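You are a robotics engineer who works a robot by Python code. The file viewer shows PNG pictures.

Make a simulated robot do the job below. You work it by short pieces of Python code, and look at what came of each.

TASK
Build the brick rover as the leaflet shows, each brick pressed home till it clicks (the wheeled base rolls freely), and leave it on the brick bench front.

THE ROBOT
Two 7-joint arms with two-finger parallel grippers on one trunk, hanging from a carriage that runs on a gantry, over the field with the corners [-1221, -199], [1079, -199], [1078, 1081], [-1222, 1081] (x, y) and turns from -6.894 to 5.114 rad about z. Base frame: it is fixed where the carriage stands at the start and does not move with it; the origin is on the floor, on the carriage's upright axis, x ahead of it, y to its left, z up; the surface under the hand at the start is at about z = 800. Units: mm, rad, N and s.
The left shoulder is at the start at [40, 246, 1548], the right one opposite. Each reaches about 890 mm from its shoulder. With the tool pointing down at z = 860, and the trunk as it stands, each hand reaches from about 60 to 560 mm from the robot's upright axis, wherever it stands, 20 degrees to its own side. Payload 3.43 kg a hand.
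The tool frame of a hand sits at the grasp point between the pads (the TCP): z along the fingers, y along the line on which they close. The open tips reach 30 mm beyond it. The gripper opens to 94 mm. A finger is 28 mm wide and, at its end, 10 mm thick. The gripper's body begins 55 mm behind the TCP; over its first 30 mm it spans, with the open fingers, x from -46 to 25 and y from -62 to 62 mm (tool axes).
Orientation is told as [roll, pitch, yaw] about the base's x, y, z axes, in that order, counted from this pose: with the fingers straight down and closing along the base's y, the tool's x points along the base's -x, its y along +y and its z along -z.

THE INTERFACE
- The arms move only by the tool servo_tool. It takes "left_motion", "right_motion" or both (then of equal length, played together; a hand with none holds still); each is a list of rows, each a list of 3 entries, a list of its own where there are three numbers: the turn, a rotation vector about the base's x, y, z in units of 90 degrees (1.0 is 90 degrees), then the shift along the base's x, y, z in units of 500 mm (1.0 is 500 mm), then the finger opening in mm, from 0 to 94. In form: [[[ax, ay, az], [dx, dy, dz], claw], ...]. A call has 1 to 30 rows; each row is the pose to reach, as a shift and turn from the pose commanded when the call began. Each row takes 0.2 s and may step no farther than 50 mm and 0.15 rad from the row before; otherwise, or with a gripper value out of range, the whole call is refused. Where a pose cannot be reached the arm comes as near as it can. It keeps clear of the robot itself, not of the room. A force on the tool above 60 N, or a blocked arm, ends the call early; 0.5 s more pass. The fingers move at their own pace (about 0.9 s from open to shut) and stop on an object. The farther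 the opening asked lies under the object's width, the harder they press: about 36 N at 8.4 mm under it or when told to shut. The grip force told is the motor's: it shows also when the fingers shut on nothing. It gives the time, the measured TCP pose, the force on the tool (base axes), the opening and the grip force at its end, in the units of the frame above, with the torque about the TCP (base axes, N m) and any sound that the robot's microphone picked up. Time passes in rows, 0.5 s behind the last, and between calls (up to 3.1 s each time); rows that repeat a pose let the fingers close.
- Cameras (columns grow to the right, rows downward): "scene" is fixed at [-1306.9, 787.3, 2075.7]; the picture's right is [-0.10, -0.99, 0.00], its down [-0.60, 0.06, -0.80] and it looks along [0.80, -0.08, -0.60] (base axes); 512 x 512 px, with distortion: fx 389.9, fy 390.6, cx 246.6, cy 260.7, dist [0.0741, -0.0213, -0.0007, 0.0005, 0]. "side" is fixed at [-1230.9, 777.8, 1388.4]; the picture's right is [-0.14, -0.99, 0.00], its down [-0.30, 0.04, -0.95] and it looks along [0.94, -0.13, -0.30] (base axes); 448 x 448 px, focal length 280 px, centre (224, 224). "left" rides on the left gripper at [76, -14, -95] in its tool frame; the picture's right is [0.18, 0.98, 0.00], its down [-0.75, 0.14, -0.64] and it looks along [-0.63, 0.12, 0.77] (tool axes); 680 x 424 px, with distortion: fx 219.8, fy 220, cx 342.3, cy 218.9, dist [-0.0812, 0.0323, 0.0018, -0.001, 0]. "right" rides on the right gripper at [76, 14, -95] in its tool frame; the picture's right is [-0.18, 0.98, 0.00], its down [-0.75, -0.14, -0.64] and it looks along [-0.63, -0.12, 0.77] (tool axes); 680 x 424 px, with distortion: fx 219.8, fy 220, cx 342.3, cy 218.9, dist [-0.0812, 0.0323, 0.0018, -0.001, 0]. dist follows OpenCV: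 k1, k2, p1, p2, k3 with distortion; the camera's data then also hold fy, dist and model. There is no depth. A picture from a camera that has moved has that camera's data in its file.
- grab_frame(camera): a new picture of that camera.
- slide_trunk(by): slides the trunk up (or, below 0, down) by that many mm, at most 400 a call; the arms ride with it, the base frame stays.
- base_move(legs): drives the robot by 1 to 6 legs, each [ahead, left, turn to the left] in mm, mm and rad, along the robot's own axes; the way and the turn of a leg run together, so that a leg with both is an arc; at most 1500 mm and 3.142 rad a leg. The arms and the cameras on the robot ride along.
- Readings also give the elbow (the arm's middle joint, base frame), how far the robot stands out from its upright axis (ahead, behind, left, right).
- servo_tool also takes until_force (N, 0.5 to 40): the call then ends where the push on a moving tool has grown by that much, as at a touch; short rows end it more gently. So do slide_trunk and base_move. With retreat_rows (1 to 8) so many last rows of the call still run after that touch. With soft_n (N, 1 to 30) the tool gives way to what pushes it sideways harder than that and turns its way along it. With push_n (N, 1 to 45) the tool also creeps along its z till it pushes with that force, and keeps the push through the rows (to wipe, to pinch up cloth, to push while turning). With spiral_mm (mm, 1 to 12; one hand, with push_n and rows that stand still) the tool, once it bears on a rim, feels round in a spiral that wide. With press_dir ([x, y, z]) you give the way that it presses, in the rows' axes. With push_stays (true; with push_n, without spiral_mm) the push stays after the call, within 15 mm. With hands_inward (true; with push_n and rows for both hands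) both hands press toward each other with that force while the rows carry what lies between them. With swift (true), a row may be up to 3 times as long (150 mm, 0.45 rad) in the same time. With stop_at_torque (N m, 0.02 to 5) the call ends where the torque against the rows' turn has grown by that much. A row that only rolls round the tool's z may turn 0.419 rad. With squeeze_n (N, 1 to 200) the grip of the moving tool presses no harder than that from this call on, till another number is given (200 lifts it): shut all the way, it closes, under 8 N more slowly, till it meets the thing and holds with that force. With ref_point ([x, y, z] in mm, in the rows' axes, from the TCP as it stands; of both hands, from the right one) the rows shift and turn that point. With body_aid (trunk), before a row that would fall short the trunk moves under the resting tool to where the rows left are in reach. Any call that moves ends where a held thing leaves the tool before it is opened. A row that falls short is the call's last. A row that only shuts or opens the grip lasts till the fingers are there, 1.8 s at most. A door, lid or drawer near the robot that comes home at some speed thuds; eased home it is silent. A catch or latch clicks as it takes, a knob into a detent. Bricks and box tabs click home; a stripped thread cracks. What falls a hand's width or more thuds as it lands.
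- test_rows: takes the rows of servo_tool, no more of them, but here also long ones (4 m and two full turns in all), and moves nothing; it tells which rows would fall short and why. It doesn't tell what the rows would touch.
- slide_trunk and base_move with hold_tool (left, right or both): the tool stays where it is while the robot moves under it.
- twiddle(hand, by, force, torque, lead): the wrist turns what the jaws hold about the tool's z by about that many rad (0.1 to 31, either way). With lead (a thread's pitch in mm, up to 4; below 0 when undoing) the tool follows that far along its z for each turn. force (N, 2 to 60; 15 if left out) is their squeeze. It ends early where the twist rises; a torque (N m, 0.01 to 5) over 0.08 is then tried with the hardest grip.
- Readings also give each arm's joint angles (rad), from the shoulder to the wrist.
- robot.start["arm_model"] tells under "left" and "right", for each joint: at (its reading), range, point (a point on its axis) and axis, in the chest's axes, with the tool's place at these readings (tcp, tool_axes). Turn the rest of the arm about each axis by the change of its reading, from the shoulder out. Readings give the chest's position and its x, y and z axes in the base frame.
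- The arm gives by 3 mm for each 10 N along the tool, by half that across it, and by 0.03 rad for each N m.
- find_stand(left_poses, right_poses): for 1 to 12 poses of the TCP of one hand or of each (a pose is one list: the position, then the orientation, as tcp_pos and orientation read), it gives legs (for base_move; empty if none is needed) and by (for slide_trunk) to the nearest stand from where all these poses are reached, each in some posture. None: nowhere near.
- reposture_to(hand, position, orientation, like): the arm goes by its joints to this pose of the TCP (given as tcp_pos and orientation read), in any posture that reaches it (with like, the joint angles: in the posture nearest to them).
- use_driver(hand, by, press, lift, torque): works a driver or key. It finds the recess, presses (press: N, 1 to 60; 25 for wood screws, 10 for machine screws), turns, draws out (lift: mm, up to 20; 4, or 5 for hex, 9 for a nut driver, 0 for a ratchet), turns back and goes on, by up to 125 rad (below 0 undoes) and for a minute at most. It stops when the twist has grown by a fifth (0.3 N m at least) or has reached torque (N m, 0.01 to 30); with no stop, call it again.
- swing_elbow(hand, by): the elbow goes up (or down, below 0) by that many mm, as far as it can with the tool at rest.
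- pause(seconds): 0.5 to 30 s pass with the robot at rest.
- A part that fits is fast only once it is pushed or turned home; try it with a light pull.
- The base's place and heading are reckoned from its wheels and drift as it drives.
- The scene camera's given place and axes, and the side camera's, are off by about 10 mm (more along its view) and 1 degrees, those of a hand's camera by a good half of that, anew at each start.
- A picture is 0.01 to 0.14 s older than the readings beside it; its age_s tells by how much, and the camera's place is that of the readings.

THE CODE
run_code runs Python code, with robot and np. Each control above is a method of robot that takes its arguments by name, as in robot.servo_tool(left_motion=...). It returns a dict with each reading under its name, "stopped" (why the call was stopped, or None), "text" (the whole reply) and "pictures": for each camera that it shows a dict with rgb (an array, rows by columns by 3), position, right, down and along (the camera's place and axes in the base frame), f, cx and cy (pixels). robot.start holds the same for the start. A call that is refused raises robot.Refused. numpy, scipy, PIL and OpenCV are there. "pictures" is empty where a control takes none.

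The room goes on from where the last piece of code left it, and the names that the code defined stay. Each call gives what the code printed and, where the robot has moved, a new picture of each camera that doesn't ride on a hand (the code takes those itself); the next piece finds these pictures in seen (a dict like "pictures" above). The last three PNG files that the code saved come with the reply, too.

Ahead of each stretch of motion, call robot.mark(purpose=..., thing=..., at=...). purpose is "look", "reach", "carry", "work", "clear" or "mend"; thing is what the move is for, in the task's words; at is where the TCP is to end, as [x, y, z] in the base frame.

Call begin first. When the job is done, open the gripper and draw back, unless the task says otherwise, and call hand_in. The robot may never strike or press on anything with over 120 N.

Request:
begin()

```text
The code runs in /workdir/runs/start0.
t: 0.0
left_tcp_pos: [454.6, 86.4, 1058.4]
left_orientation: [0.001, 0.001, 0.0]
left_wrist_force: [0.1, 0.1, 0.3]
left_ft_torque: [0.04, 0.02, 0.02]
left_grip_width: 94.2
left_grip_force: 0.1
left_joint angles: [0.152, -0.042, -0.398, 1.587, 0.117, -1.744, 0.284]
left_elbow: [120.3, 220.3, 1215.5]
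right_tcp_pos: [473.7, -416.3, 1107.1]
right_orientation: [0.001, 0.0, 0.0]
right_wrist_force: [-0.5, -0.2, -0.2]
right_ft_torque: [0.01, 0.0, -0.01]
right_grip_width: 94.1
right_grip_force: 0.1
right_joint angles: [0.216, 0.211, 0.138, 1.581, 0.602, -1.881, -0.761]
right_elbow: [141.6, -322.1, 1231.1]
trunk travel left (down, up): [-781.0, 0.0]
robot x, y, heading: [0.2, -0.5, -0.005]
stands out: [528.0, 94.0, 307.0, 478.0]
chest position: [-0.1, -0.5, 1547.8]
chest axes: [[1.0, 0.0, 0.0], [0.0, 1.0, 0.0], [0.0, 0.0, 1.0]]
at 0 s; pictures: scene, side
```

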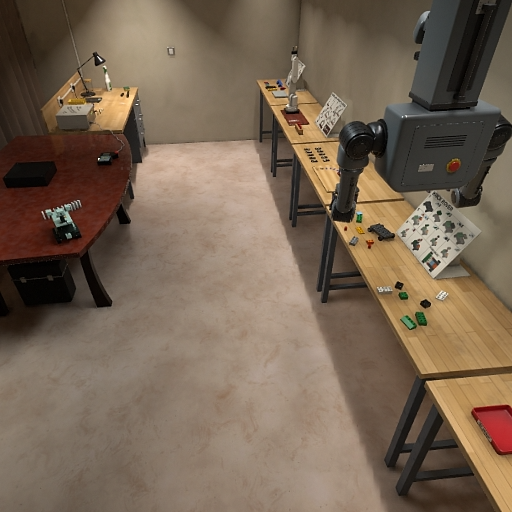

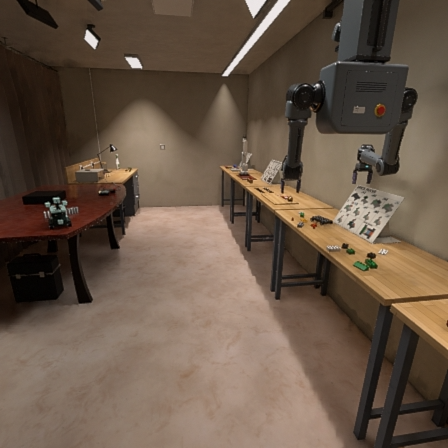

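```python
from PIL import Image
import cv2, json
print(robot.start.keys())
for k,v in robot.start.items():
    if k not in ('pictures','text'): print(k, v)
P=robot.start['pictures']
for c in P:
    print(c,{k:v for k,v in P[c].items() if k!='rgb'})
def save(a,name,s=1):
    im=Image.fromarray(a)
    if s!=1: im=im.resize((int(im.width*s),int(im.height*s)),Image.LANCZOS)
    im.save(name)
save(P['scene']['rgb'][170:360,320:512],'a.png',5)
L=robot.grab_frame(camera='left'); R=robot.grab_frame(camera='right')
print(L.keys())
```

```text
dict_keys(['stopped', 'text', 't', 'left_tcp_pos', 'left_orientation', 'left_wrist_force', 'left_ft_torque', 'left_grip_width', 'left_grip_force', 'left_joint angles', 'left_elbow', 'right_tcp_pos', 'right_orientation', 'right_wrist_force', 'right_ft_torque', 'right_grip_width', 'right_grip_force', 'right_joint angles', 'right_elbow', 'trunk travel left (down, up)', 'robot x, y, heading', 'stands out', 'chest position', 'chest axes', 'pictures', 'arm_model'])
stopped None
t 0.0
left_tcp_pos [454.6, 86.4, 1058.4]
left_orientation [0.001, 0.001, 0.0]
left_wrist_force [0.1, 0.1, 0.3]
left_ft_torque [0.04, 0.02, 0.02]
left_grip_width 94.2
left_grip_force 0.1
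left_joint angles [0.152, -0.042, -0.398, 1.587, 0.117, -1.744, 0.284]
left_elbow [120.3, 220.3, 1215.5]
right_tcp_pos [473.7, -416.3, 1107.1]
right_orientation [0.001, 0.0, 0.0]
right_wrist_force [-0.5, -0.2, -0.2]
right_ft_torque [0.01, 0.0, -0.01]
right_grip_width 94.1
right_grip_force 0.1
right_joint angles [0.216, 0.211, 0.138, 1.581, 0.602, -1.881, -0.761]
right_elbow [141.6, -322.1, 1231.1]
trunk travel left (down, up) [-781.0, 0.0]
robot x, y, heading [0.2, -0.5, -0.005]
stands out [528.0, 94.0, 307.0, 478.0]
chest position [-0.1, -0.5, 1547.8]
chest axes [[1.0, 0.0, 0.0], [0.0, 1.0, 0.0], [0.0, 0.0, 1.0]]
arm_model {'left': {'at': [0.15132, -0.04224, -0.39828, 1.58581, 0.11711, -1.74271, 0.28449], 'range': [[-1.15192, 2.96706], [-0.40143, 2.56563], [-2.56563, 2.56563], [0.03491, 2.51327], [-1.46608, 1.46608], [-2.00713, 2.00713], [-3.00197, 3.00197]], 'point': [[40.0, 173.2, 0.0], [40.0, 246.2, 0.0], [55.3, 241.9, -100.4], [119.5, 219.7, -329.8], [381.1, 108.8, -312.5], [455.0, 87.1, -299.1], [455.0, 87.1, -354.1]], 'axis': [[0.0, -1.0, 0.0], [0.9886, 0.0, 0.1508], [-0.1506, 0.0423, 0.9877], [-0.3893, -0.9209, -0.02], [-0.1643, 0.0481, 0.9852], [-0.2807, -0.9598, 0.0], [0.0, 0.0001, 1.0]], 'slides': [False, False, False, False, False, False, False], 'tcp': [455.0, 87.1, -489.1], 'tool_axes': [[-1.0, 0.0, 0.0], [0.0, 1.0, -0.0001], [0.0, -0.0001, -1.0]]}, 'right': {'at': [0.21694, 0.21049, 0.13736, 1.58179, 0.60161, -1.88094, -0.76114], 'range': [[-1.15192, 2.96706], [-0.40143, 2.56563], [-2.56563, 2.56563], [0.03491, 2.51327], [-1.46608, 1.46608], [-2.00713, 2.00713], [-3.00197, 3.00197]], 'point': [[40.0, -173.2, 0.0], [40.0, -246.2, 0.0], [61.4, -267.4, -97.0], [141.4, -321.2, -316.0], [419.7, -365.0, -274.6], [473.6, -416.3, -250.7], [473.6, -416.3, -305.7]],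 'axis': [[0.0, -1.0, 0.0], [-0.9766, 0.0, -0.2152], [0.2104, -0.209, -0.955], [-0.1783, -0.9687, 0.1727], [0.221, -0.2104, -0.9523], [-0.6897, -0.7241, 0.0], [0.0, 0.0, -1.0]], 'slides': [False, False, False, False, False, False, False], 'tcp': [473.6, -416.3, -440.7], 'tool_axes': [[-1.0, -0.0001, 0.0], [-0.0001, 1.0, 0.0], [0.0, 0.0, -1.0]]}}
scene {'position': array([-1306.9,   787.3,  2075.7]), 'right': array([-0.1046, -0.9945,  0.    ]), 'down': array([-0.5958,  0.0627, -0.8007]), 'along': array([ 0.7963, -0.0838, -0.599 ]), 'f': 389.9, 'cx': 246.6, 'cy': 260.7, 'fy': 390.6, 'dist': array([ 0.0741, -0.0213, -0.0007,  0.0005,  0.    ]), 'model': 'radial', 'age_s': 0.064}
right {'position': array([ 398.2, -402.5, 1201.3]), 'right': array([1.836e-01, 9.830e-01, 9.000e-04]), 'down': array([ 0.7538, -0.1414,  0.6416]), 'along': array([ 0.6308, -0.1171, -0.767 ]), 'f': 219.8, 'cx': 342.3, 'cy': 218.9, 'fy': 220.0, 'dist': array([-0.0812,  0.0323,  0.0018, -0.001 ,  0.    ]), 'model': 'radial', 'age_s': 0.036}
left {'position': array([ 379.9,   73.4, 1153.1]), 'right': array([-0.1858,  0.9826, -0.    ]), 'down': array([0.7538, 0.1425, 0.6415]), 'along': array([ 0.6304,  0.1192, -0.7671]), 'f': 219.8, 'cx': 342.3, 'cy': 218.9, 'fy': 220.0, 'dist': array([-0.0812,  0.0323,  0.0018, -0.001 ,  0.    ]), 'model': 'radial', 'age_s': 0.022}
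side {'position': array([-1230.9,   777.8,  1388.4]), 'right': array([-0.1375, -0.9905,  0.    ]), 'down': array([-0.3015,  0.0418, -0.9525]), 'along': array([ 0.9435, -0.1309, -0.3044]), 'f': 280.1, 'cx': 224.0, 'cy': 224.0, 'age_s': 0.048}
dict_keys(['stopped', 'text', 'taken', 'pictures'])
at 0 s; pictures: a.png
```

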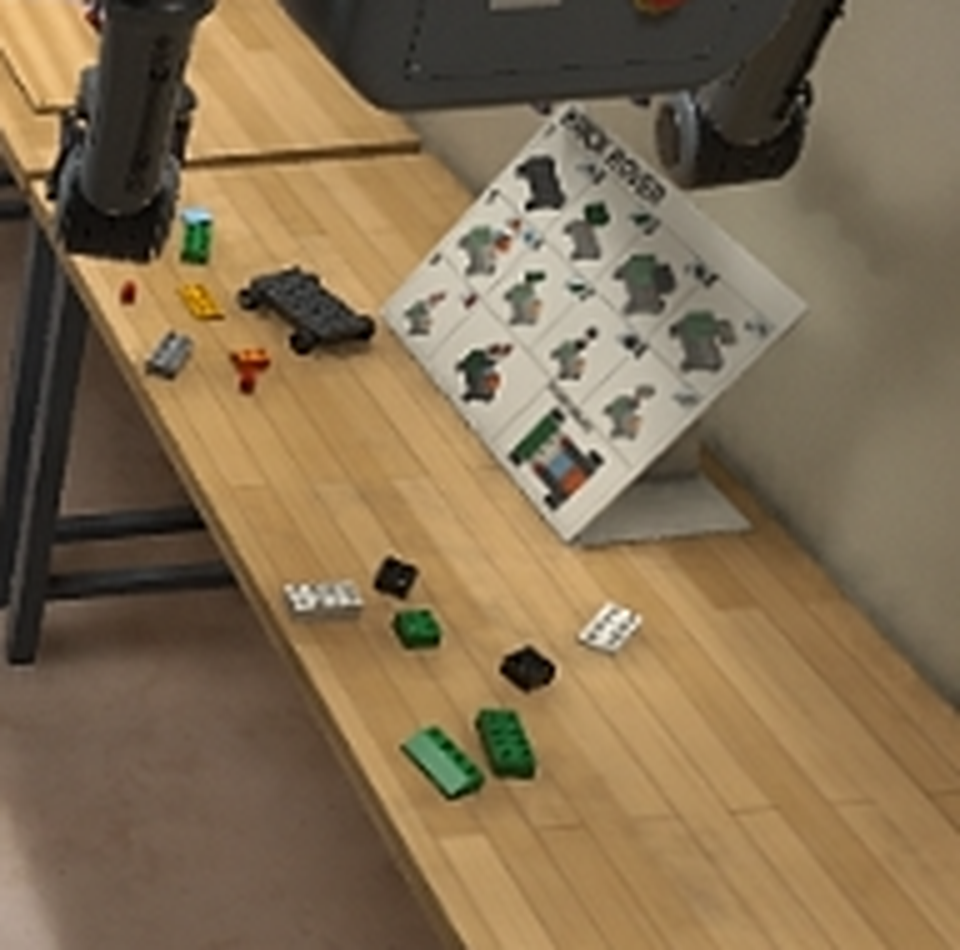

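```python
save(L['pictures']['left']['rgb'],'l.png',2); save(R['pictures']['right']['rgb'],'r.png',2)
save(P['side']['rgb'][150:310,270:448],'b.png',6)
def ray(p,u,v):
    K=np.array([[p['f'],0,p['cx']],[0,p.get('fy',p['f']),p['cy']],[0,0,1]],float)
    d=np.array(p.get('dist',np.zeros(5)),float)
    pts=cv2.undistortPointsIter(np.array([[[u,v]]],float),K,d,None,None,(cv2.TERM_CRITERIA_COUNT|cv2.TERM_CRITERIA_EPS,100,1e-9))[0,0]
    r=pts[0]*np.array(p['right'])+pts[1]*np.array(p['down'])+np.array(p['along'])
    return np.array(p['position'],float), r/np.linalg.norm(r)
def onz(p,u,v,z):
    o,r=ray(p,u,v); return o+r*(z-o[2])/r[2]
def proj(p,X):
    X=np.atleast_2d(np.array(X,float))
    Rm=np.array([p['right'],p['down'],p['along']],float)
    Xc=(X-np.array(p['position']))@Rm.T
    K=np.array([[p['f'],0,p['cx']],[0,p.get('fy',p['f']),p['cy']],[0,0,1]],float)
    d=np.array(p.get('dist',np.zeros(5)),float)
    uv,_=cv2.projectPoints(Xc,np.zeros(3),np.zeros(3),K,d)
    return uv[:,0,:]
S=P['scene']
for n,(u,v) in dict(base=(305,310),green=(197,245),red=(128,293),yel=(200,301),grey=(170,355),orange=(250,362),red2=(247,383),white=(322,597),blk=(397,577),gr=(417,627),blk2=(527,667),wh2=(611,627),grs=(442,762),gr24=(505,743),lfl=(383,317),lfr=(568,543),edge1=(30,190),edge2=(465,950),b1=(420,152),b2=(960,710)).items():
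    print(n,onz(S,320+u/5,170+v/5,805).round())
```

```text
base [ 582. -218.  805.]
green [ 743. -142.  805.]
red [642. -22. 805.]
yel [ 615. -102.  805.]
grey [506. -29. 805.]
orange [ 482. -115.  805.]
red2 [442. -97. 805.]
white [ 78. -39. 805.]
blk [  99. -123.  805.]
gr [  26. -111.  805.]
blk2 [ -37. -188.  805.]
wh2 [   9. -292.  805.]
grs [-147.  -57.  805.]
gr24 [-130. -123.  805.]
lfl [ 557. -303.  805.]
lfr [ 133. -314.  805.]
edge1 [904.  28. 805.]
edge2 [-348.   16.  805.]
b1 [ 944. -516.  805.]
b2 [-127. -541.  805.]
at 0 s; pictures: l.png, r.png, b.png
```

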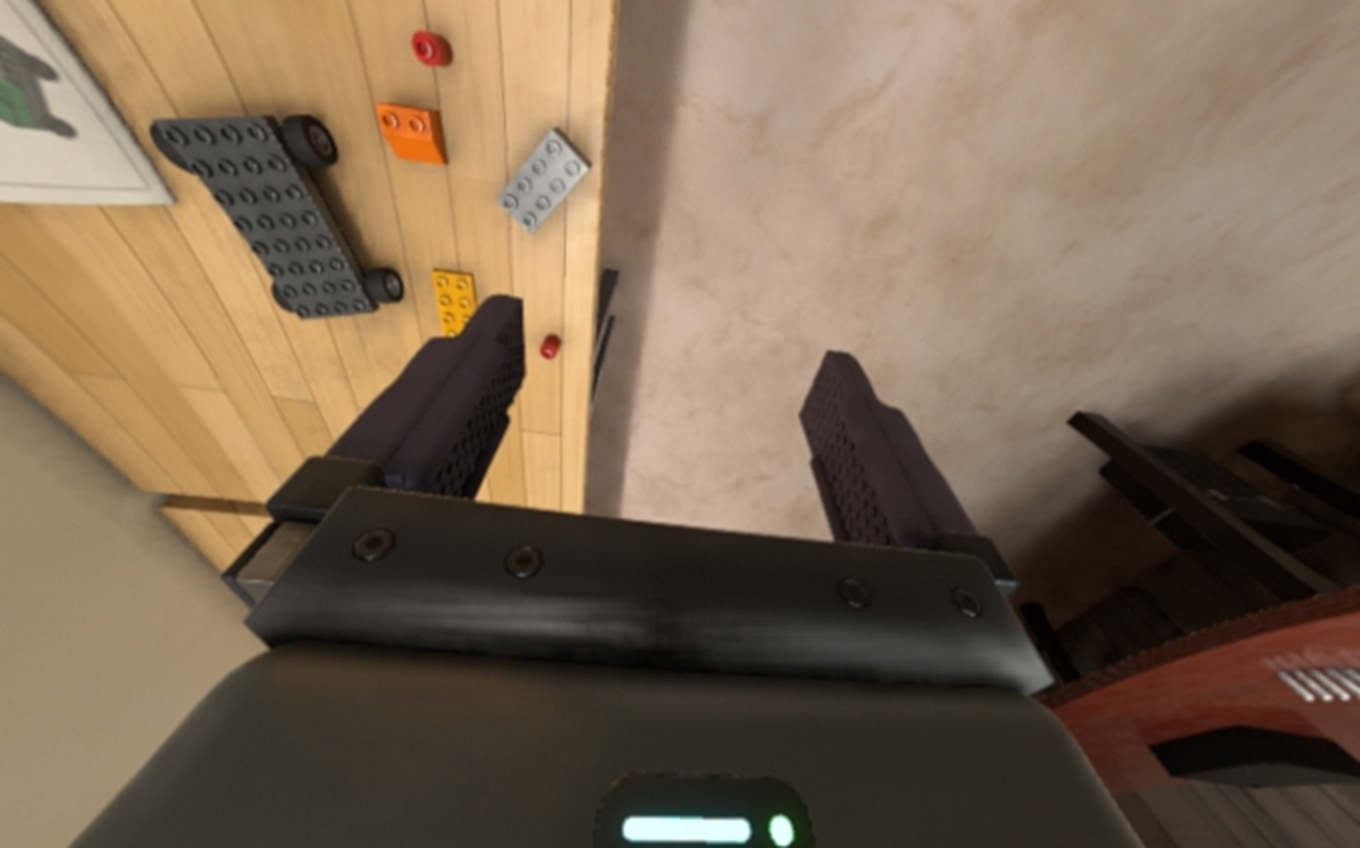

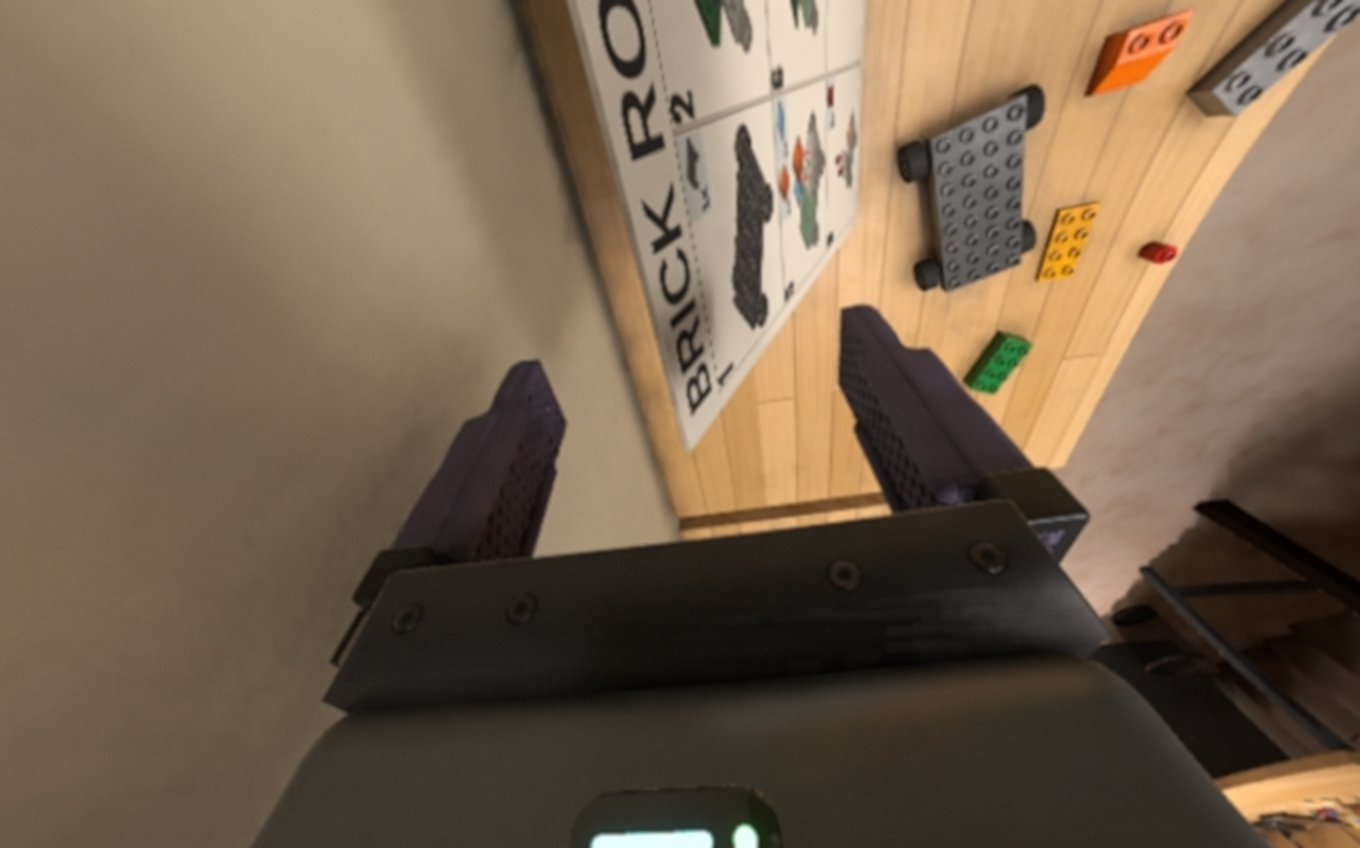

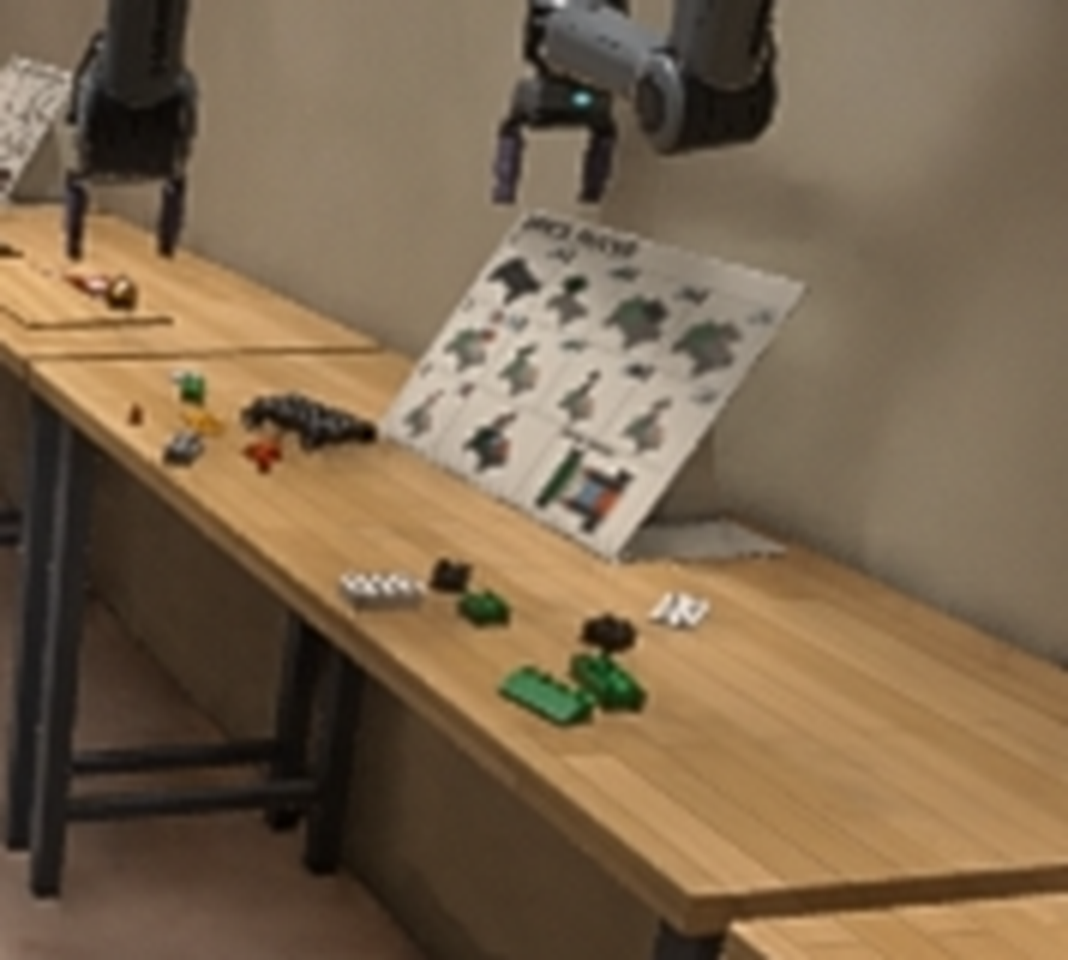

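```python
def tri(obs):
    A=np.zeros((3,3));b=np.zeros(3);rs=[]
    for p,u,v in obs:
        o,r=ray(p,u,v);M=np.eye(3)-np.outer(r,r);A+=M;b+=M@o;rs.append((o,M))
    X=np.linalg.solve(A,b)
    return X,[round(float(np.linalg.norm(M@(X-o))),1) for o,M in rs]
l0=L['pictures']['left'];r0=R['pictures']['right'];Sd=P['side']
sc=lambda u,v:(S,320+u/5-.5,170+v/5-.5)
sd=lambda u,v:(Sd,270+u/6-.5,150+v/6-.5)
lc=lambda u,v:(l0,u/2-.5,v/2-.5)
rc=lambda u,v:(r0,u/2-.5,v/2-.5)
for n,o in dict(TL=[sc(567,105),sd(528,212),rc(690,447)],TR=[sc(808,308),sd(806,285)],BR=[sc(568,543),sd(615,558)],BL=[sc(383,317),sd(382,440),rc(858,215),lc(176,203)],BL2=[rc(858,215),lc(176,203)],
   red=[lc(550,346),rc(1160,252)],or1=[lc(390,120),rc(1140,42)],or2=[lc(417,124),rc(1172,31)],yel=[lc(441,281),rc(1068,216)],
   backcorner=[lc(140,492),rc(680,518)],front=[rc(1063,466),sc(30,178),sd(27,362)]).items():
    X,e=tri(o);print(n,X.round(1),e)
for (u,v) in [(620,0),(603,250),(585,510)]: print(onz(*lc(u,v),800).round())
for (u,v) in [(515,0),(600,260),(680,518)]: print(onz(*rc(u,v),800).round())
```

```text
TL [ 535.7 -416.7 1066.1] [22.0, 23.0, 17.9]
TR [ 194.1 -486.5 1043. ] [16.6, 16.6]
BR [ 184.4 -327.4  772.8] [17.1, 17.1]
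BL [ 516.4 -266.8  812.6] [23.9, 31.5, 13.0, 8.7]
BL2 [ 509.3 -275.9  809.5] [1.6, 1.6]
red [581.1  -8.9 811.5] [1.7, 1.7]
or1 [ 429.8 -106.4  823.1] [1.5, 1.5]
or2 [429.2 -90.2 822.5] [1.6, 1.6]
yel [537.2 -97.2 808.6] [0.5, 0.5]
backcorner [ 863.1 -496.6  806.6] [1.1, 1.1]
front [904.9  46.4 800.3] [27.1, 27.6, 21.9]
[346.  28. 800.]
[493.  29. 800.]
[804.  29. 800.]
[ 331. -505.  800.]
[ 508. -501.  800.]
[ 869. -498.  800.]
at 0 s; pictures: none, as the robot has not moved
```

```python
from scipy.spatial.transform import Rotation as Rot, Slerp
o,r=ray(*rc(690,447)); print('TL', o+r*(509-o[0])/r[0])
R0=np.diag([-1.,1,-1])
def Rof(rpy): return Rot.from_euler('xyz',rpy).as_matrix()@R0
def rpyof(R): return Rot.from_matrix(R@R0.T).as_euler('xyz')
def Rt(yaw,tilt=0.0,roll=0.0):
    # tilt>0: fingers lean toward the hand's front (away from its camera)
    return Rot.from_euler('xyz',[roll,-tilt,yaw]).as_matrix()@R0
st=dict(robot.start)
LOG=[]
def upd(res,show=True):
    global st
    for k,v in res.items():
        if k!='pictures': st[k]=v
    LOG.append({k:v for k,v in res.items() if k!='pictures'})
    if show: brief(res)
    return res
def brief(res):
    print('t',res.get('t'),'stopped:',res.get('stopped'))
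    for h in ('left','right'):
        if h+'_tcp_pos' in res:
            print(' ',h,res[h+'_tcp_pos'],res[h+'_orientation'],'F',res[h+'_wrist_force'],'T',res[h+'_ft_torque'],'w',res[h+'_grip_width'],'g',res[h+'_grip_force'])
    known=set(robot.start.keys())
    for k,v in res.items():
        if k not in known: print('  ',k,v)
def pose(h): return np.array(st[h+'_tcp_pos'],float),Rof(st[h+'_orientation'])
GR={'left':94.,'right':94.}
def path(h,wps,n=None,vmax=42.,wmax=0.125,nmin=2):
    """wps: list of (pos,R,grip); a flowing path through them from the present pose"""
    p0,Rs=pose(h)
    ps=[p0]+[np.array(w[0],float) for w in wps]
    Rl=[Rs]
    for w in wps: Rl.append(Rl[-1] if w[1] is None else w[1])
    gs=[GR[h]]
    for w in wps: gs.append(gs[-1] if w[2] is None else w[2])
    c=[max(np.linalg.norm(ps[i+1]-ps[i])/vmax,Rot.from_matrix(Rl[i+1]@Rl[i].T).magnitude()/wmax,1e-3) for i in range(len(wps))]
    s=np.r_[0,np.cumsum(c)]
    if n is None: n=max(nmin,int(np.ceil(s[-1]+1.5)))
    w=np.ones(n)
    if n>=5: w[0]=.5; w[-1]=.3; w[-2]=.7
    elif n>=2: w[-1]=.5
    tt=np.cumsum(w)/w.sum()*s[-1]; tt[-1]=s[-1]
    sl=Slerp(s,Rot.from_matrix(np.array(Rl)))
    rows=[]
    for t in tt:
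        p=np.array([np.interp(t,s,[q[k] for q in ps]) for k in range(3)])
        Rr=sl(min(t,s[-1])).as_matrix()
        rv=Rot.from_matrix(Rr@Rs.T).as_rotvec()
        rows.append([(rv/(np.pi/2)).tolist(),((p-p0)/500).tolist(),float(np.interp(t,s,gs))])
    return rows
def plan(left=None,right=None,**kw):
    d={}
    hs={h:w for h,w in (('left',left),('right',right)) if w}
    n=max(len(path(h,w,**kw)) for h,w in hs.items())
    kw2={k:v for k,v in kw.items() if k!='n'}
    for h,w in hs.items(): d[h+'_motion']=path(h,w,n=n,**kw2)
    return d
def run(d,show=True,**kw):
    res=robot.servo_tool(**d,**kw)
    for h in ('left','right'):
        if h+'_motion' in d: GR[h]=d[h+'_motion'][-1][2]
    return upd(res,show)
d=plan(left=[([400,115,1120],Rt(0,np.radians(20)),94)],right=[([400,-115,1120],Rt(0,np.radians(20)),94)])
print(len(d['left_motion']), Rt(0,np.radians(20)))
print(robot.test_rows(**d)['text'])
```

```text
TL [ 509.         -421.32902661 1071.93590597]
9 [[-0.93969262  0.          0.34202014]
 [ 0.          1.          0.        ]
 [-0.34202014  0.         -0.93969262]]
right hand would fall short: row 2, 3, 4, 5, 6, 7, 8, 9 (row 2: the arm would meet the robot's body; short by 29.0 mm and 0.035 rad; another posture of the arm reaches the last pose; with body_aid the robot looks for a place from which the rows are in reach)
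at 0 s; pictures: scene, side
```

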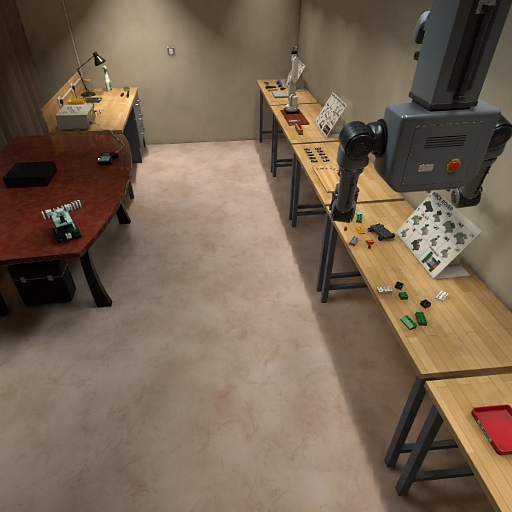

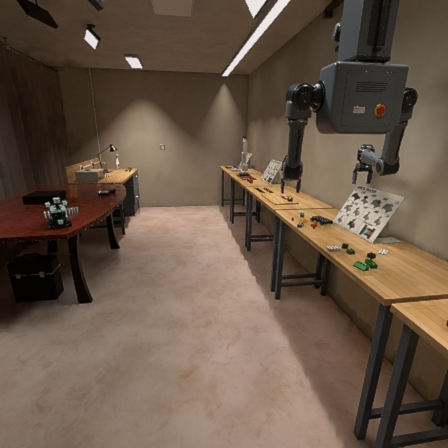

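```python
for tgt,tilt in [([450,-115,1110],20),([480,-115,1110],20),([450,-150,1107],20),([450,-150,1107],0),([430,-130,1080],20),([500,-150,1110],25)]:
    d=plan(right=[(tgt,Rt(0,np.radians(tilt)),94)])
    print(tgt,tilt,robot.test_rows(**d)['text'])
for tgt,tilt in [([450,115,1110],20),([450,115,1060],20)]:
    d=plan(left=[(tgt,Rt(0,np.radians(tilt)),94)])
    print(tgt,tilt,robot.test_rows(**d)['text'])
```

```text
[450, -115, 1110] 20 right hand would fall short: row 2, 3, 4, 5, 6, 7, 8, 9 (row 2: the arm would meet the robot's body; short by 9.0 mm and 0.017 rad; another posture of the arm reaches the last pose; with body_aid the robot looks for a place from which the rows are in reach)
[480, -115, 1110] 20 every row is in reach
[450, -150, 1107] 20 every row is in reach
[450, -150, 1107] 0 right hand would fall short: row 1, 2, 3, 4, 5, 6, 7, 8 (row 1: the arm would meet the robot's body; short by 17.0 mm and 0.0 rad; another posture of the arm reaches the last pose; with body_aid the robot looks for a place from which the rows are in reach)
[430, -130, 1080] 20 every row is in reach
[500, -150, 1110] 25 every row is in reach
[450, 115, 1110] 20 every row is in reach
[450, 115, 1060] 20 every row is in reach
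at 0 s; pictures: scene, side
```

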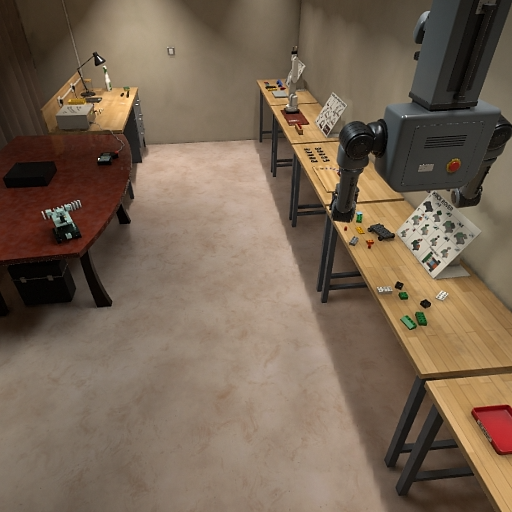

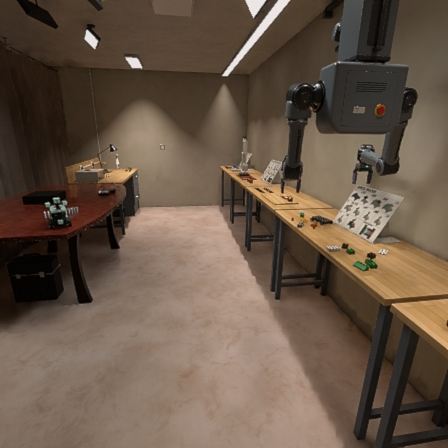

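```python
T20=Rt(0,np.radians(20))
d=plan(left=[([450,110,1070],T20,94)],right=[([500,-412,1135],Rt(0,np.radians(16)),94),([495,-320,1132],T20,94),([450,-110,1070],T20,94)])
print(len(d['left_motion']),robot.test_rows(**d)['text'])
print(np.round([np.array(r[1])*500+pose('right')[0] for r in d['right_motion']]))
```

```text
12 every row is in reach
[[ 479. -415. 1113.]
 [ 490. -414. 1124.]
 [ 500. -408. 1135.]
 [ 498. -369. 1134.]
 [ 496. -330. 1132.]
 [ 489. -293. 1124.]
 [ 481. -257. 1113.]
 [ 474. -220. 1102.]
 [ 466. -183. 1092.]
 [ 458. -147. 1081.]
 [ 452. -121. 1073.]
 [ 450. -110. 1070.]]
at 0 s; pictures: scene, side
```

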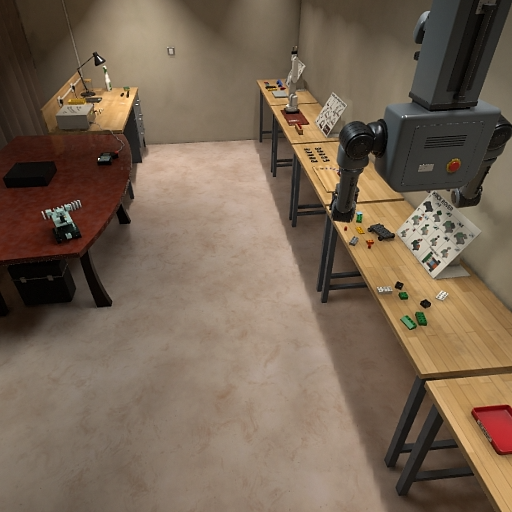

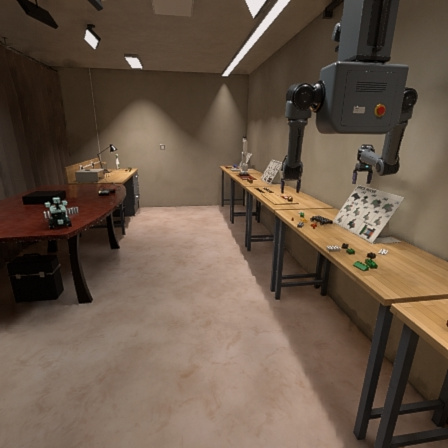

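```python
robot.mark(purpose='look',thing='the leaflet',at=[450,-110,1070])
res=run(d)
print(res['text'])
def grab(h): return robot.grab_frame(camera=h)['pictures'][h]
def show(p,name,s=2,box=None):
    a=p['rgb']
    if box: a=a[box[1]:box[3],box[0]:box[2]]
    save(np.ascontiguousarray(a),name,s)
l1=grab('left');r1=grab('right')
save(np.ascontiguousarray(r1['rgb'][::-1,::-1]),'r.png',2)
```

```text
t 2.9 stopped: None
  left [450.0, 109.8, 1070.1] [0.0, -0.347, 0.002] F [0.0, 0.6, 1.2] T [-0.01, -0.01, -0.04] w 94.2 g 0.1
  right [449.8, -108.7, 1070.0] [-0.001, -0.349, 0.0] F [-0.1, -0.1, 0.5] T [0.02, -0.01, 0.01] w 94.1 g 0.0
   left joints allow a turn about the tool's z of [6.109, -2.443]
   right joints allow a turn about the tool's z of [0.873, -6.109]
t: 2.9
left_tcp_pos: [450.0, 109.8, 1070.1]
left_orientation: [0.0, -0.347, 0.002]
left_wrist_force: [0.0, 0.6, 1.2]
left_ft_torque: [-0.01, -0.01, -0.04]
left_grip_width: 94.2
left_grip_force: 0.1
left_joint angles: [0.023, 0.18, -0.543, 1.829, 0.175, -1.459, 0.398]
left_elbow: [73.7, 291.8, 1213.0]
right_tcp_pos: [449.8, -108.7, 1070.0]
right_orientation: [-0.001, -0.349, 0.0]
right_wrist_force: [-0.1, -0.1, 0.5]
right_ft_torque: [0.02, -0.01, 0.01]
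right_grip_width: 94.1
right_grip_force: 0.0
right_joint angles: [0.049, 0.068, -0.62, 1.766, 0.935, -1.424, -0.318]
right_elbow: [81.1, -250.7, 1211.5]
left joints allow a turn about the tool's z of: [6.109, -2.443]
right joints allow a turn about the tool's z of: [0.873, -6.109]
trunk travel left (down, up): [-781.0, 0.0]
robot x, y, heading: [0.2, -0.5, -0.005]
stands out: [474.0, 94.0, 360.0, 321.0]
chest position: [-0.1, -0.5, 1547.3]
chest axes: [[1.0, 0.0, 0.0], [0.0, 1.0, 0.0], [0.0, 0.0, 1.0]]
at 3 s; pictures: scene, side, r.png
```

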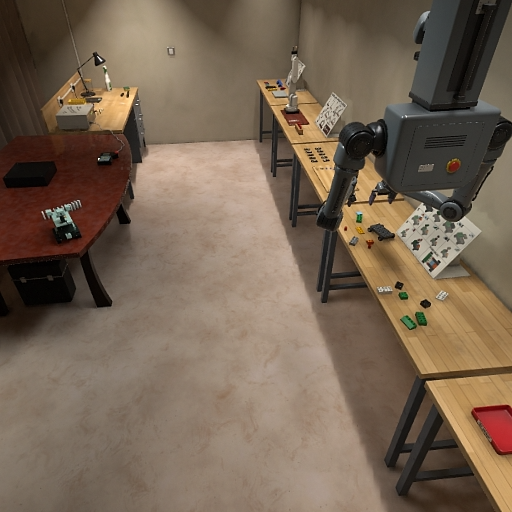

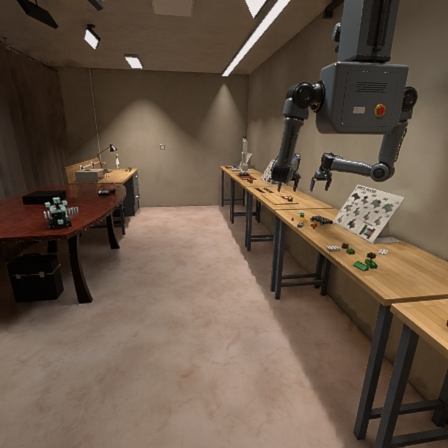

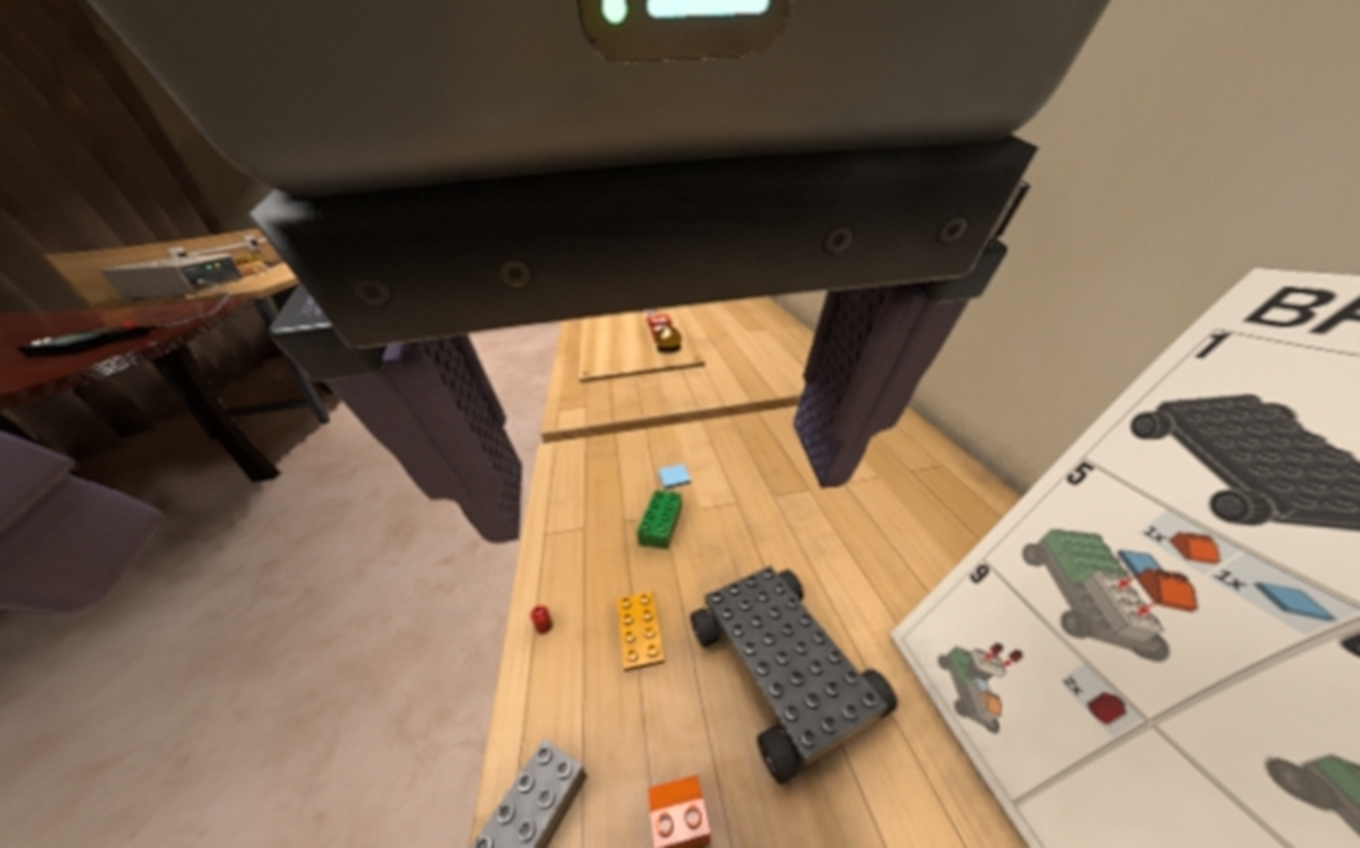

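```python
robot.mark(purpose='look',thing='the leaflet',at=[189,-220,1070])
th=-np.pi/2+0.003
V=np.array([[np.sin(th),-(1-np.cos(th))],[1-np.cos(th),np.sin(th)]])/th
a,l=np.linalg.solve(V,[299,230])
print(a,l)
res=upd(robot.base_move(legs=[[float(a),float(l),float(th)]]))
print(res['text'])
l2=grab('left');r2=grab('right')
def flip(p): return np.ascontiguousarray(p['rgb'][::-1,::-1])
save(flip(l2),'l.png',2);save(flip(r2),'r.png',2)
```

```text
54.793186775403086 415.22383113031105
t 7.2 stopped: None
  left [404.3, -226.3, 1070.8] [-0.002, -0.345, -1.568] F [-0.5, 0.3, -0.2] T [-0.01, 0.04, -0.02] w 94.2 g 0.0
  right [186.3, -224.4, 1069.1] [0.002, -0.346, -1.57] F [-0.6, 0.0, 0.4] T [-0.01, 0.01, -0.03] w 94.1 g 0.0
   cut short leg 1
t: 7.2
left_tcp_pos: [404.3, -226.3, 1070.8]
left_orientation: [-0.002, -0.345, -1.568]
left_wrist_force: [-0.5, 0.3, -0.2]
left_ft_torque: [-0.01, 0.04, -0.02]
left_grip_width: 94.2
left_grip_force: 0.0
left_joint angles: [0.023, 0.18, -0.543, 1.829, 0.173, -1.461, 0.398]
left_elbow: [585.5, 150.1, 1213.0]
right_tcp_pos: [186.3, -224.4, 1069.1]
right_orientation: [0.002, -0.346, -1.57]
right_wrist_force: [-0.6, 0.0, 0.4]
right_ft_torque: [-0.01, 0.01, -0.03]
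right_grip_width: 94.1
right_grip_force: 0.0
right_joint angles: [0.047, 0.066, -0.616, 1.766, 0.934, -1.422, -0.319]
right_elbow: [42.0, 141.0, 1212.2]
trunk travel left (down, up): [-781.0, 0.0]
robot x, y, heading: [297.0, 227.7, -1.566]
stands out: [474.0, 94.0, 360.0, 320.0]
chest position: [293.6, 224.5, 1548.2]
chest axes: [[0.0012, -1.0, -0.0001], [1.0, 0.0012, -0.0001], [0.0001, -0.0001, 1.0]]
cut short: leg 1
at 7 s; pictures: scene, side, l.png, r.png
```

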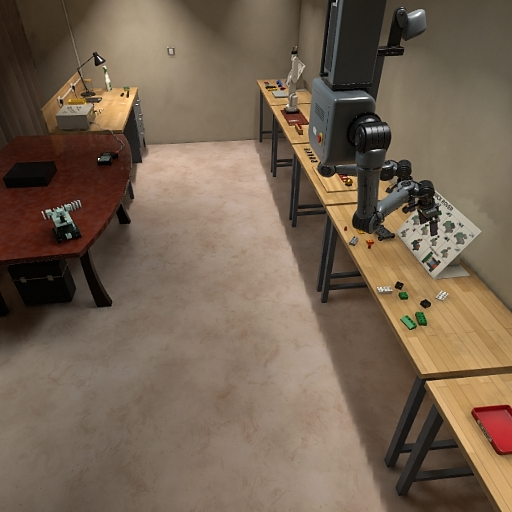

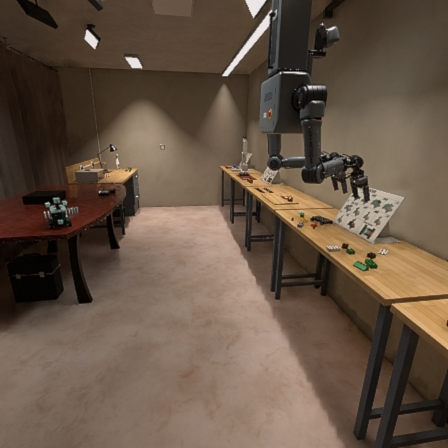

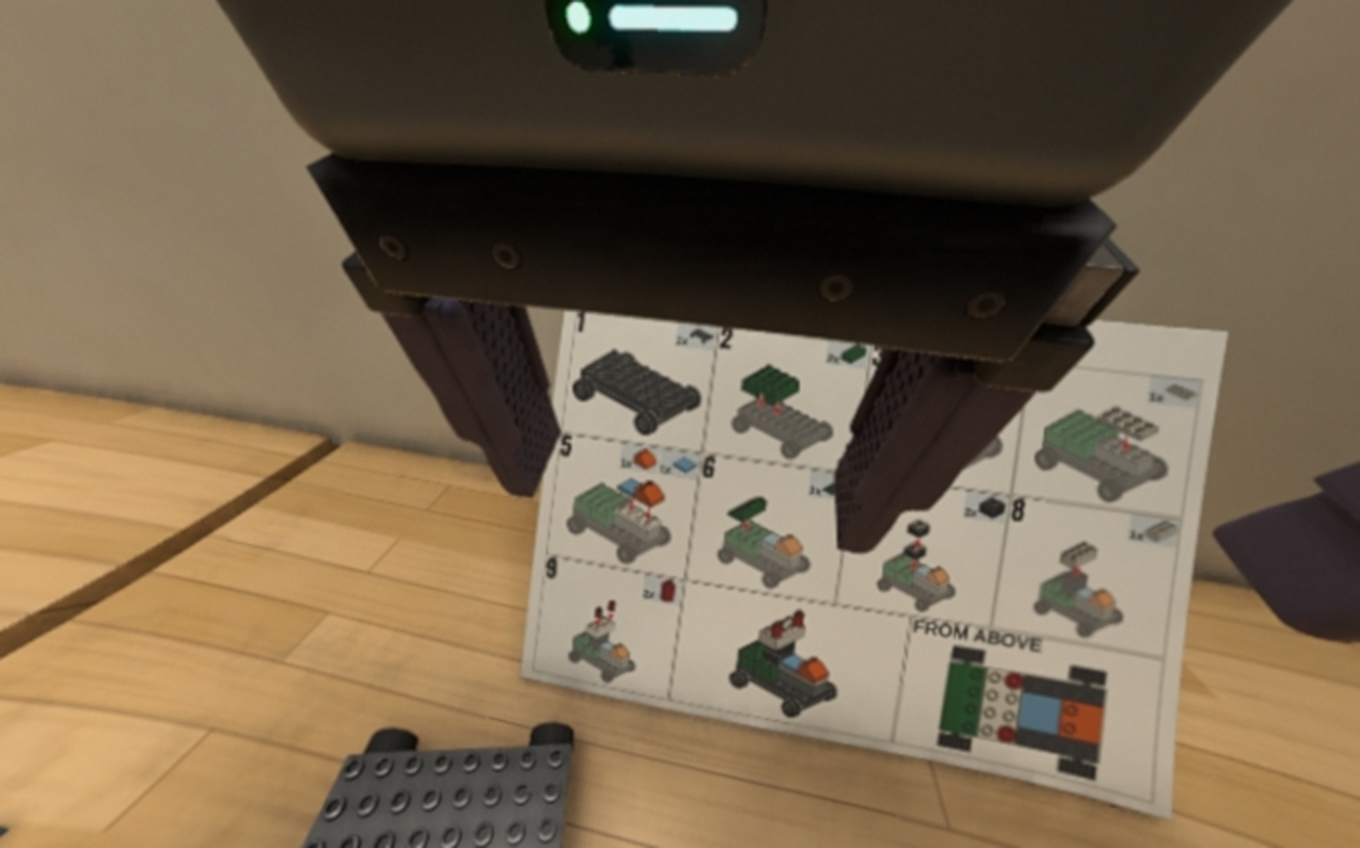

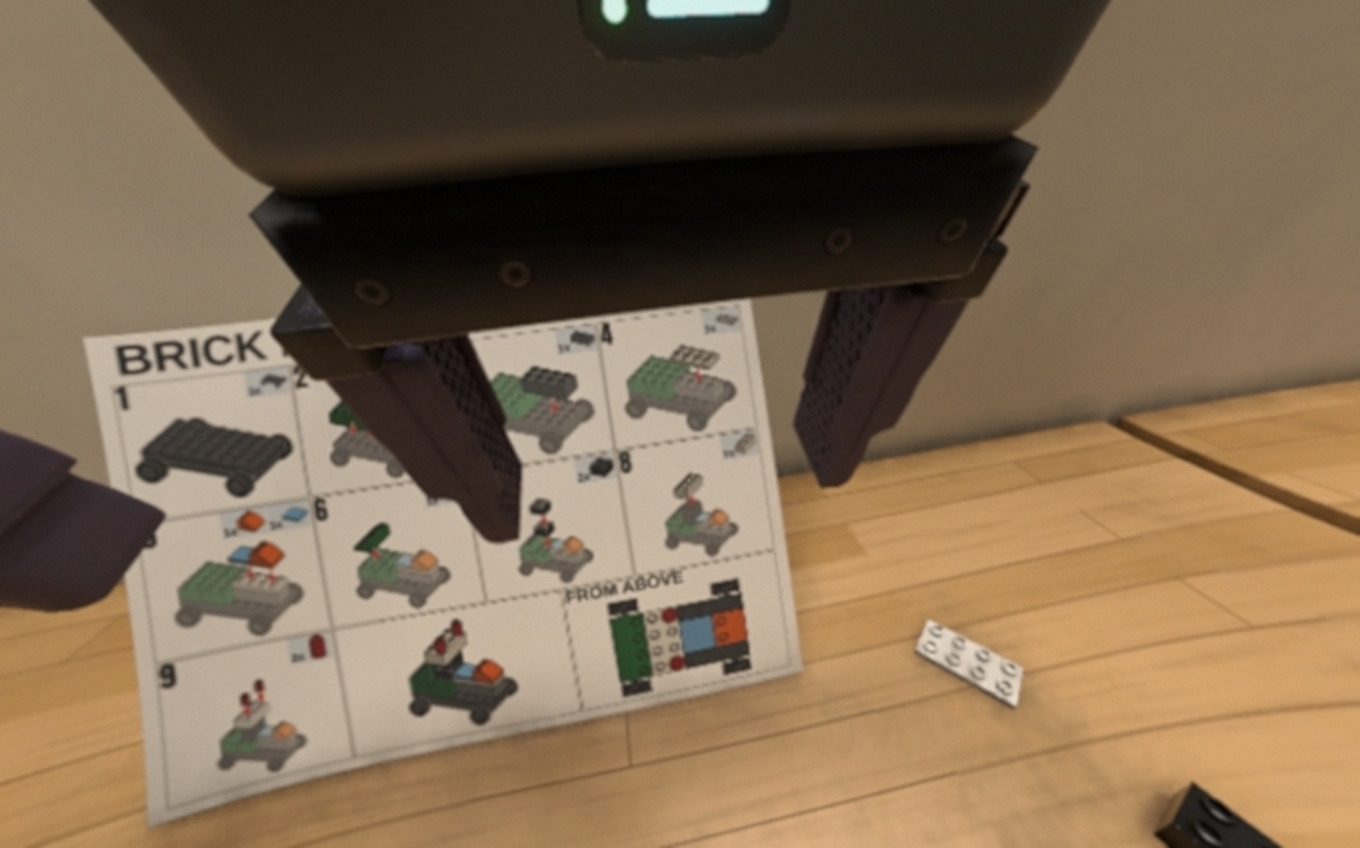

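```python
def F(p,u,v,s=2): return (p,679-((u+.5)/s-.5),423-((v+.5)/s-.5))
C={}
for n,o in dict(BL=[F(l2,523,678),F(r2,150,826)],BR=[F(l2,1170,816),F(r2,802,673)],TR=[F(l2,1227,331),F(r2,750,300)]).items():
    X,e=tri(o);C[n]=X;print(n,X.round(1),e)
ex=(C['BR']-C['BL']);W=np.linalg.norm(ex);ex/=W
ey=(C['TR']-C['BR']);H=np.linalg.norm(ey);ey/=H
print(W,H,ex,ey)
def avg(h,n=6):
    ps=[grab(h) for i in range(n)]
    p=dict(ps[0]);p['rgb']=np.mean([q['rgb'].astype(np.float32) for q in ps],0).round().astype(np.uint8);return p
l2a=avg('left');r2a=avg('right')
def warp(p,O,ex,ey,w,h,s):
    """picture of the plane with top-left O, right ex, down ey; s px per mm"""
    X,Y=np.meshgrid((np.arange(int(w*s))+.5)/s,(np.arange(int(h*s))+.5)/s)
    Pw=np.array(O)+X[...,None]*np.array(ex)+Y[...,None]*np.array(ey)
    Rm=np.array([p['right'],p['down'],p['along']],float)
    Xc=(Pw-np.array(p['position']))@Rm.T
    x=Xc[...,0]/Xc[...,2];y=Xc[...,1]/Xc[...,2];r2_=x*x+y*y
    k1,k2,p1,p2,k3=p.get('dist',np.zeros(5))
    f=1+k1*r2_+k2*r2_**2+k3*r2_**3
    xd=x*f+2*p1*x*y+p2*(r2_+2*x*x);yd=y*f+p1*(r2_+2*y*y)+2*p2*x*y
    u=xd*p['f']+p['cx'];v=yd*p.get('fy',p['f'])+p['cy']
    u[Xc[...,2]<=0]=-10
    return cv2.remap(p['rgb'],u.astype(np.float32),v.astype(np.float32),cv2.INTER_CUBIC)
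def sharp(a,s=3,k=1.0):
    b=cv2.GaussianBlur(a.astype(np.float32),(0,0),s);return np.clip((a+k*(a-b))*1.25,0,255).astype(np.uint8)
O=C['BL']+ey*H
save(sharp(warp(l2a,O,ex,-ey,W,H,3.6),4),'l.png');save(sharp(warp(r2a,O,ex,-ey,W,H,3.6),4),'r.png')
```

```text
BL [ 504.  -264.8  815.9] [3.4, 3.4]
BR [ 106.8 -266.7  822.7] [0.4, 0.4]
TR [ 106.8 -407.8 1053.7] [13.6, 13.6]
397.25923030494386 270.7354565293816 [-0.99984365 -0.00476266  0.01702895] [-1.21829919e-04 -5.21217875e-01  8.53423642e-01]
at 7 s; pictures: l.png, r.png
```

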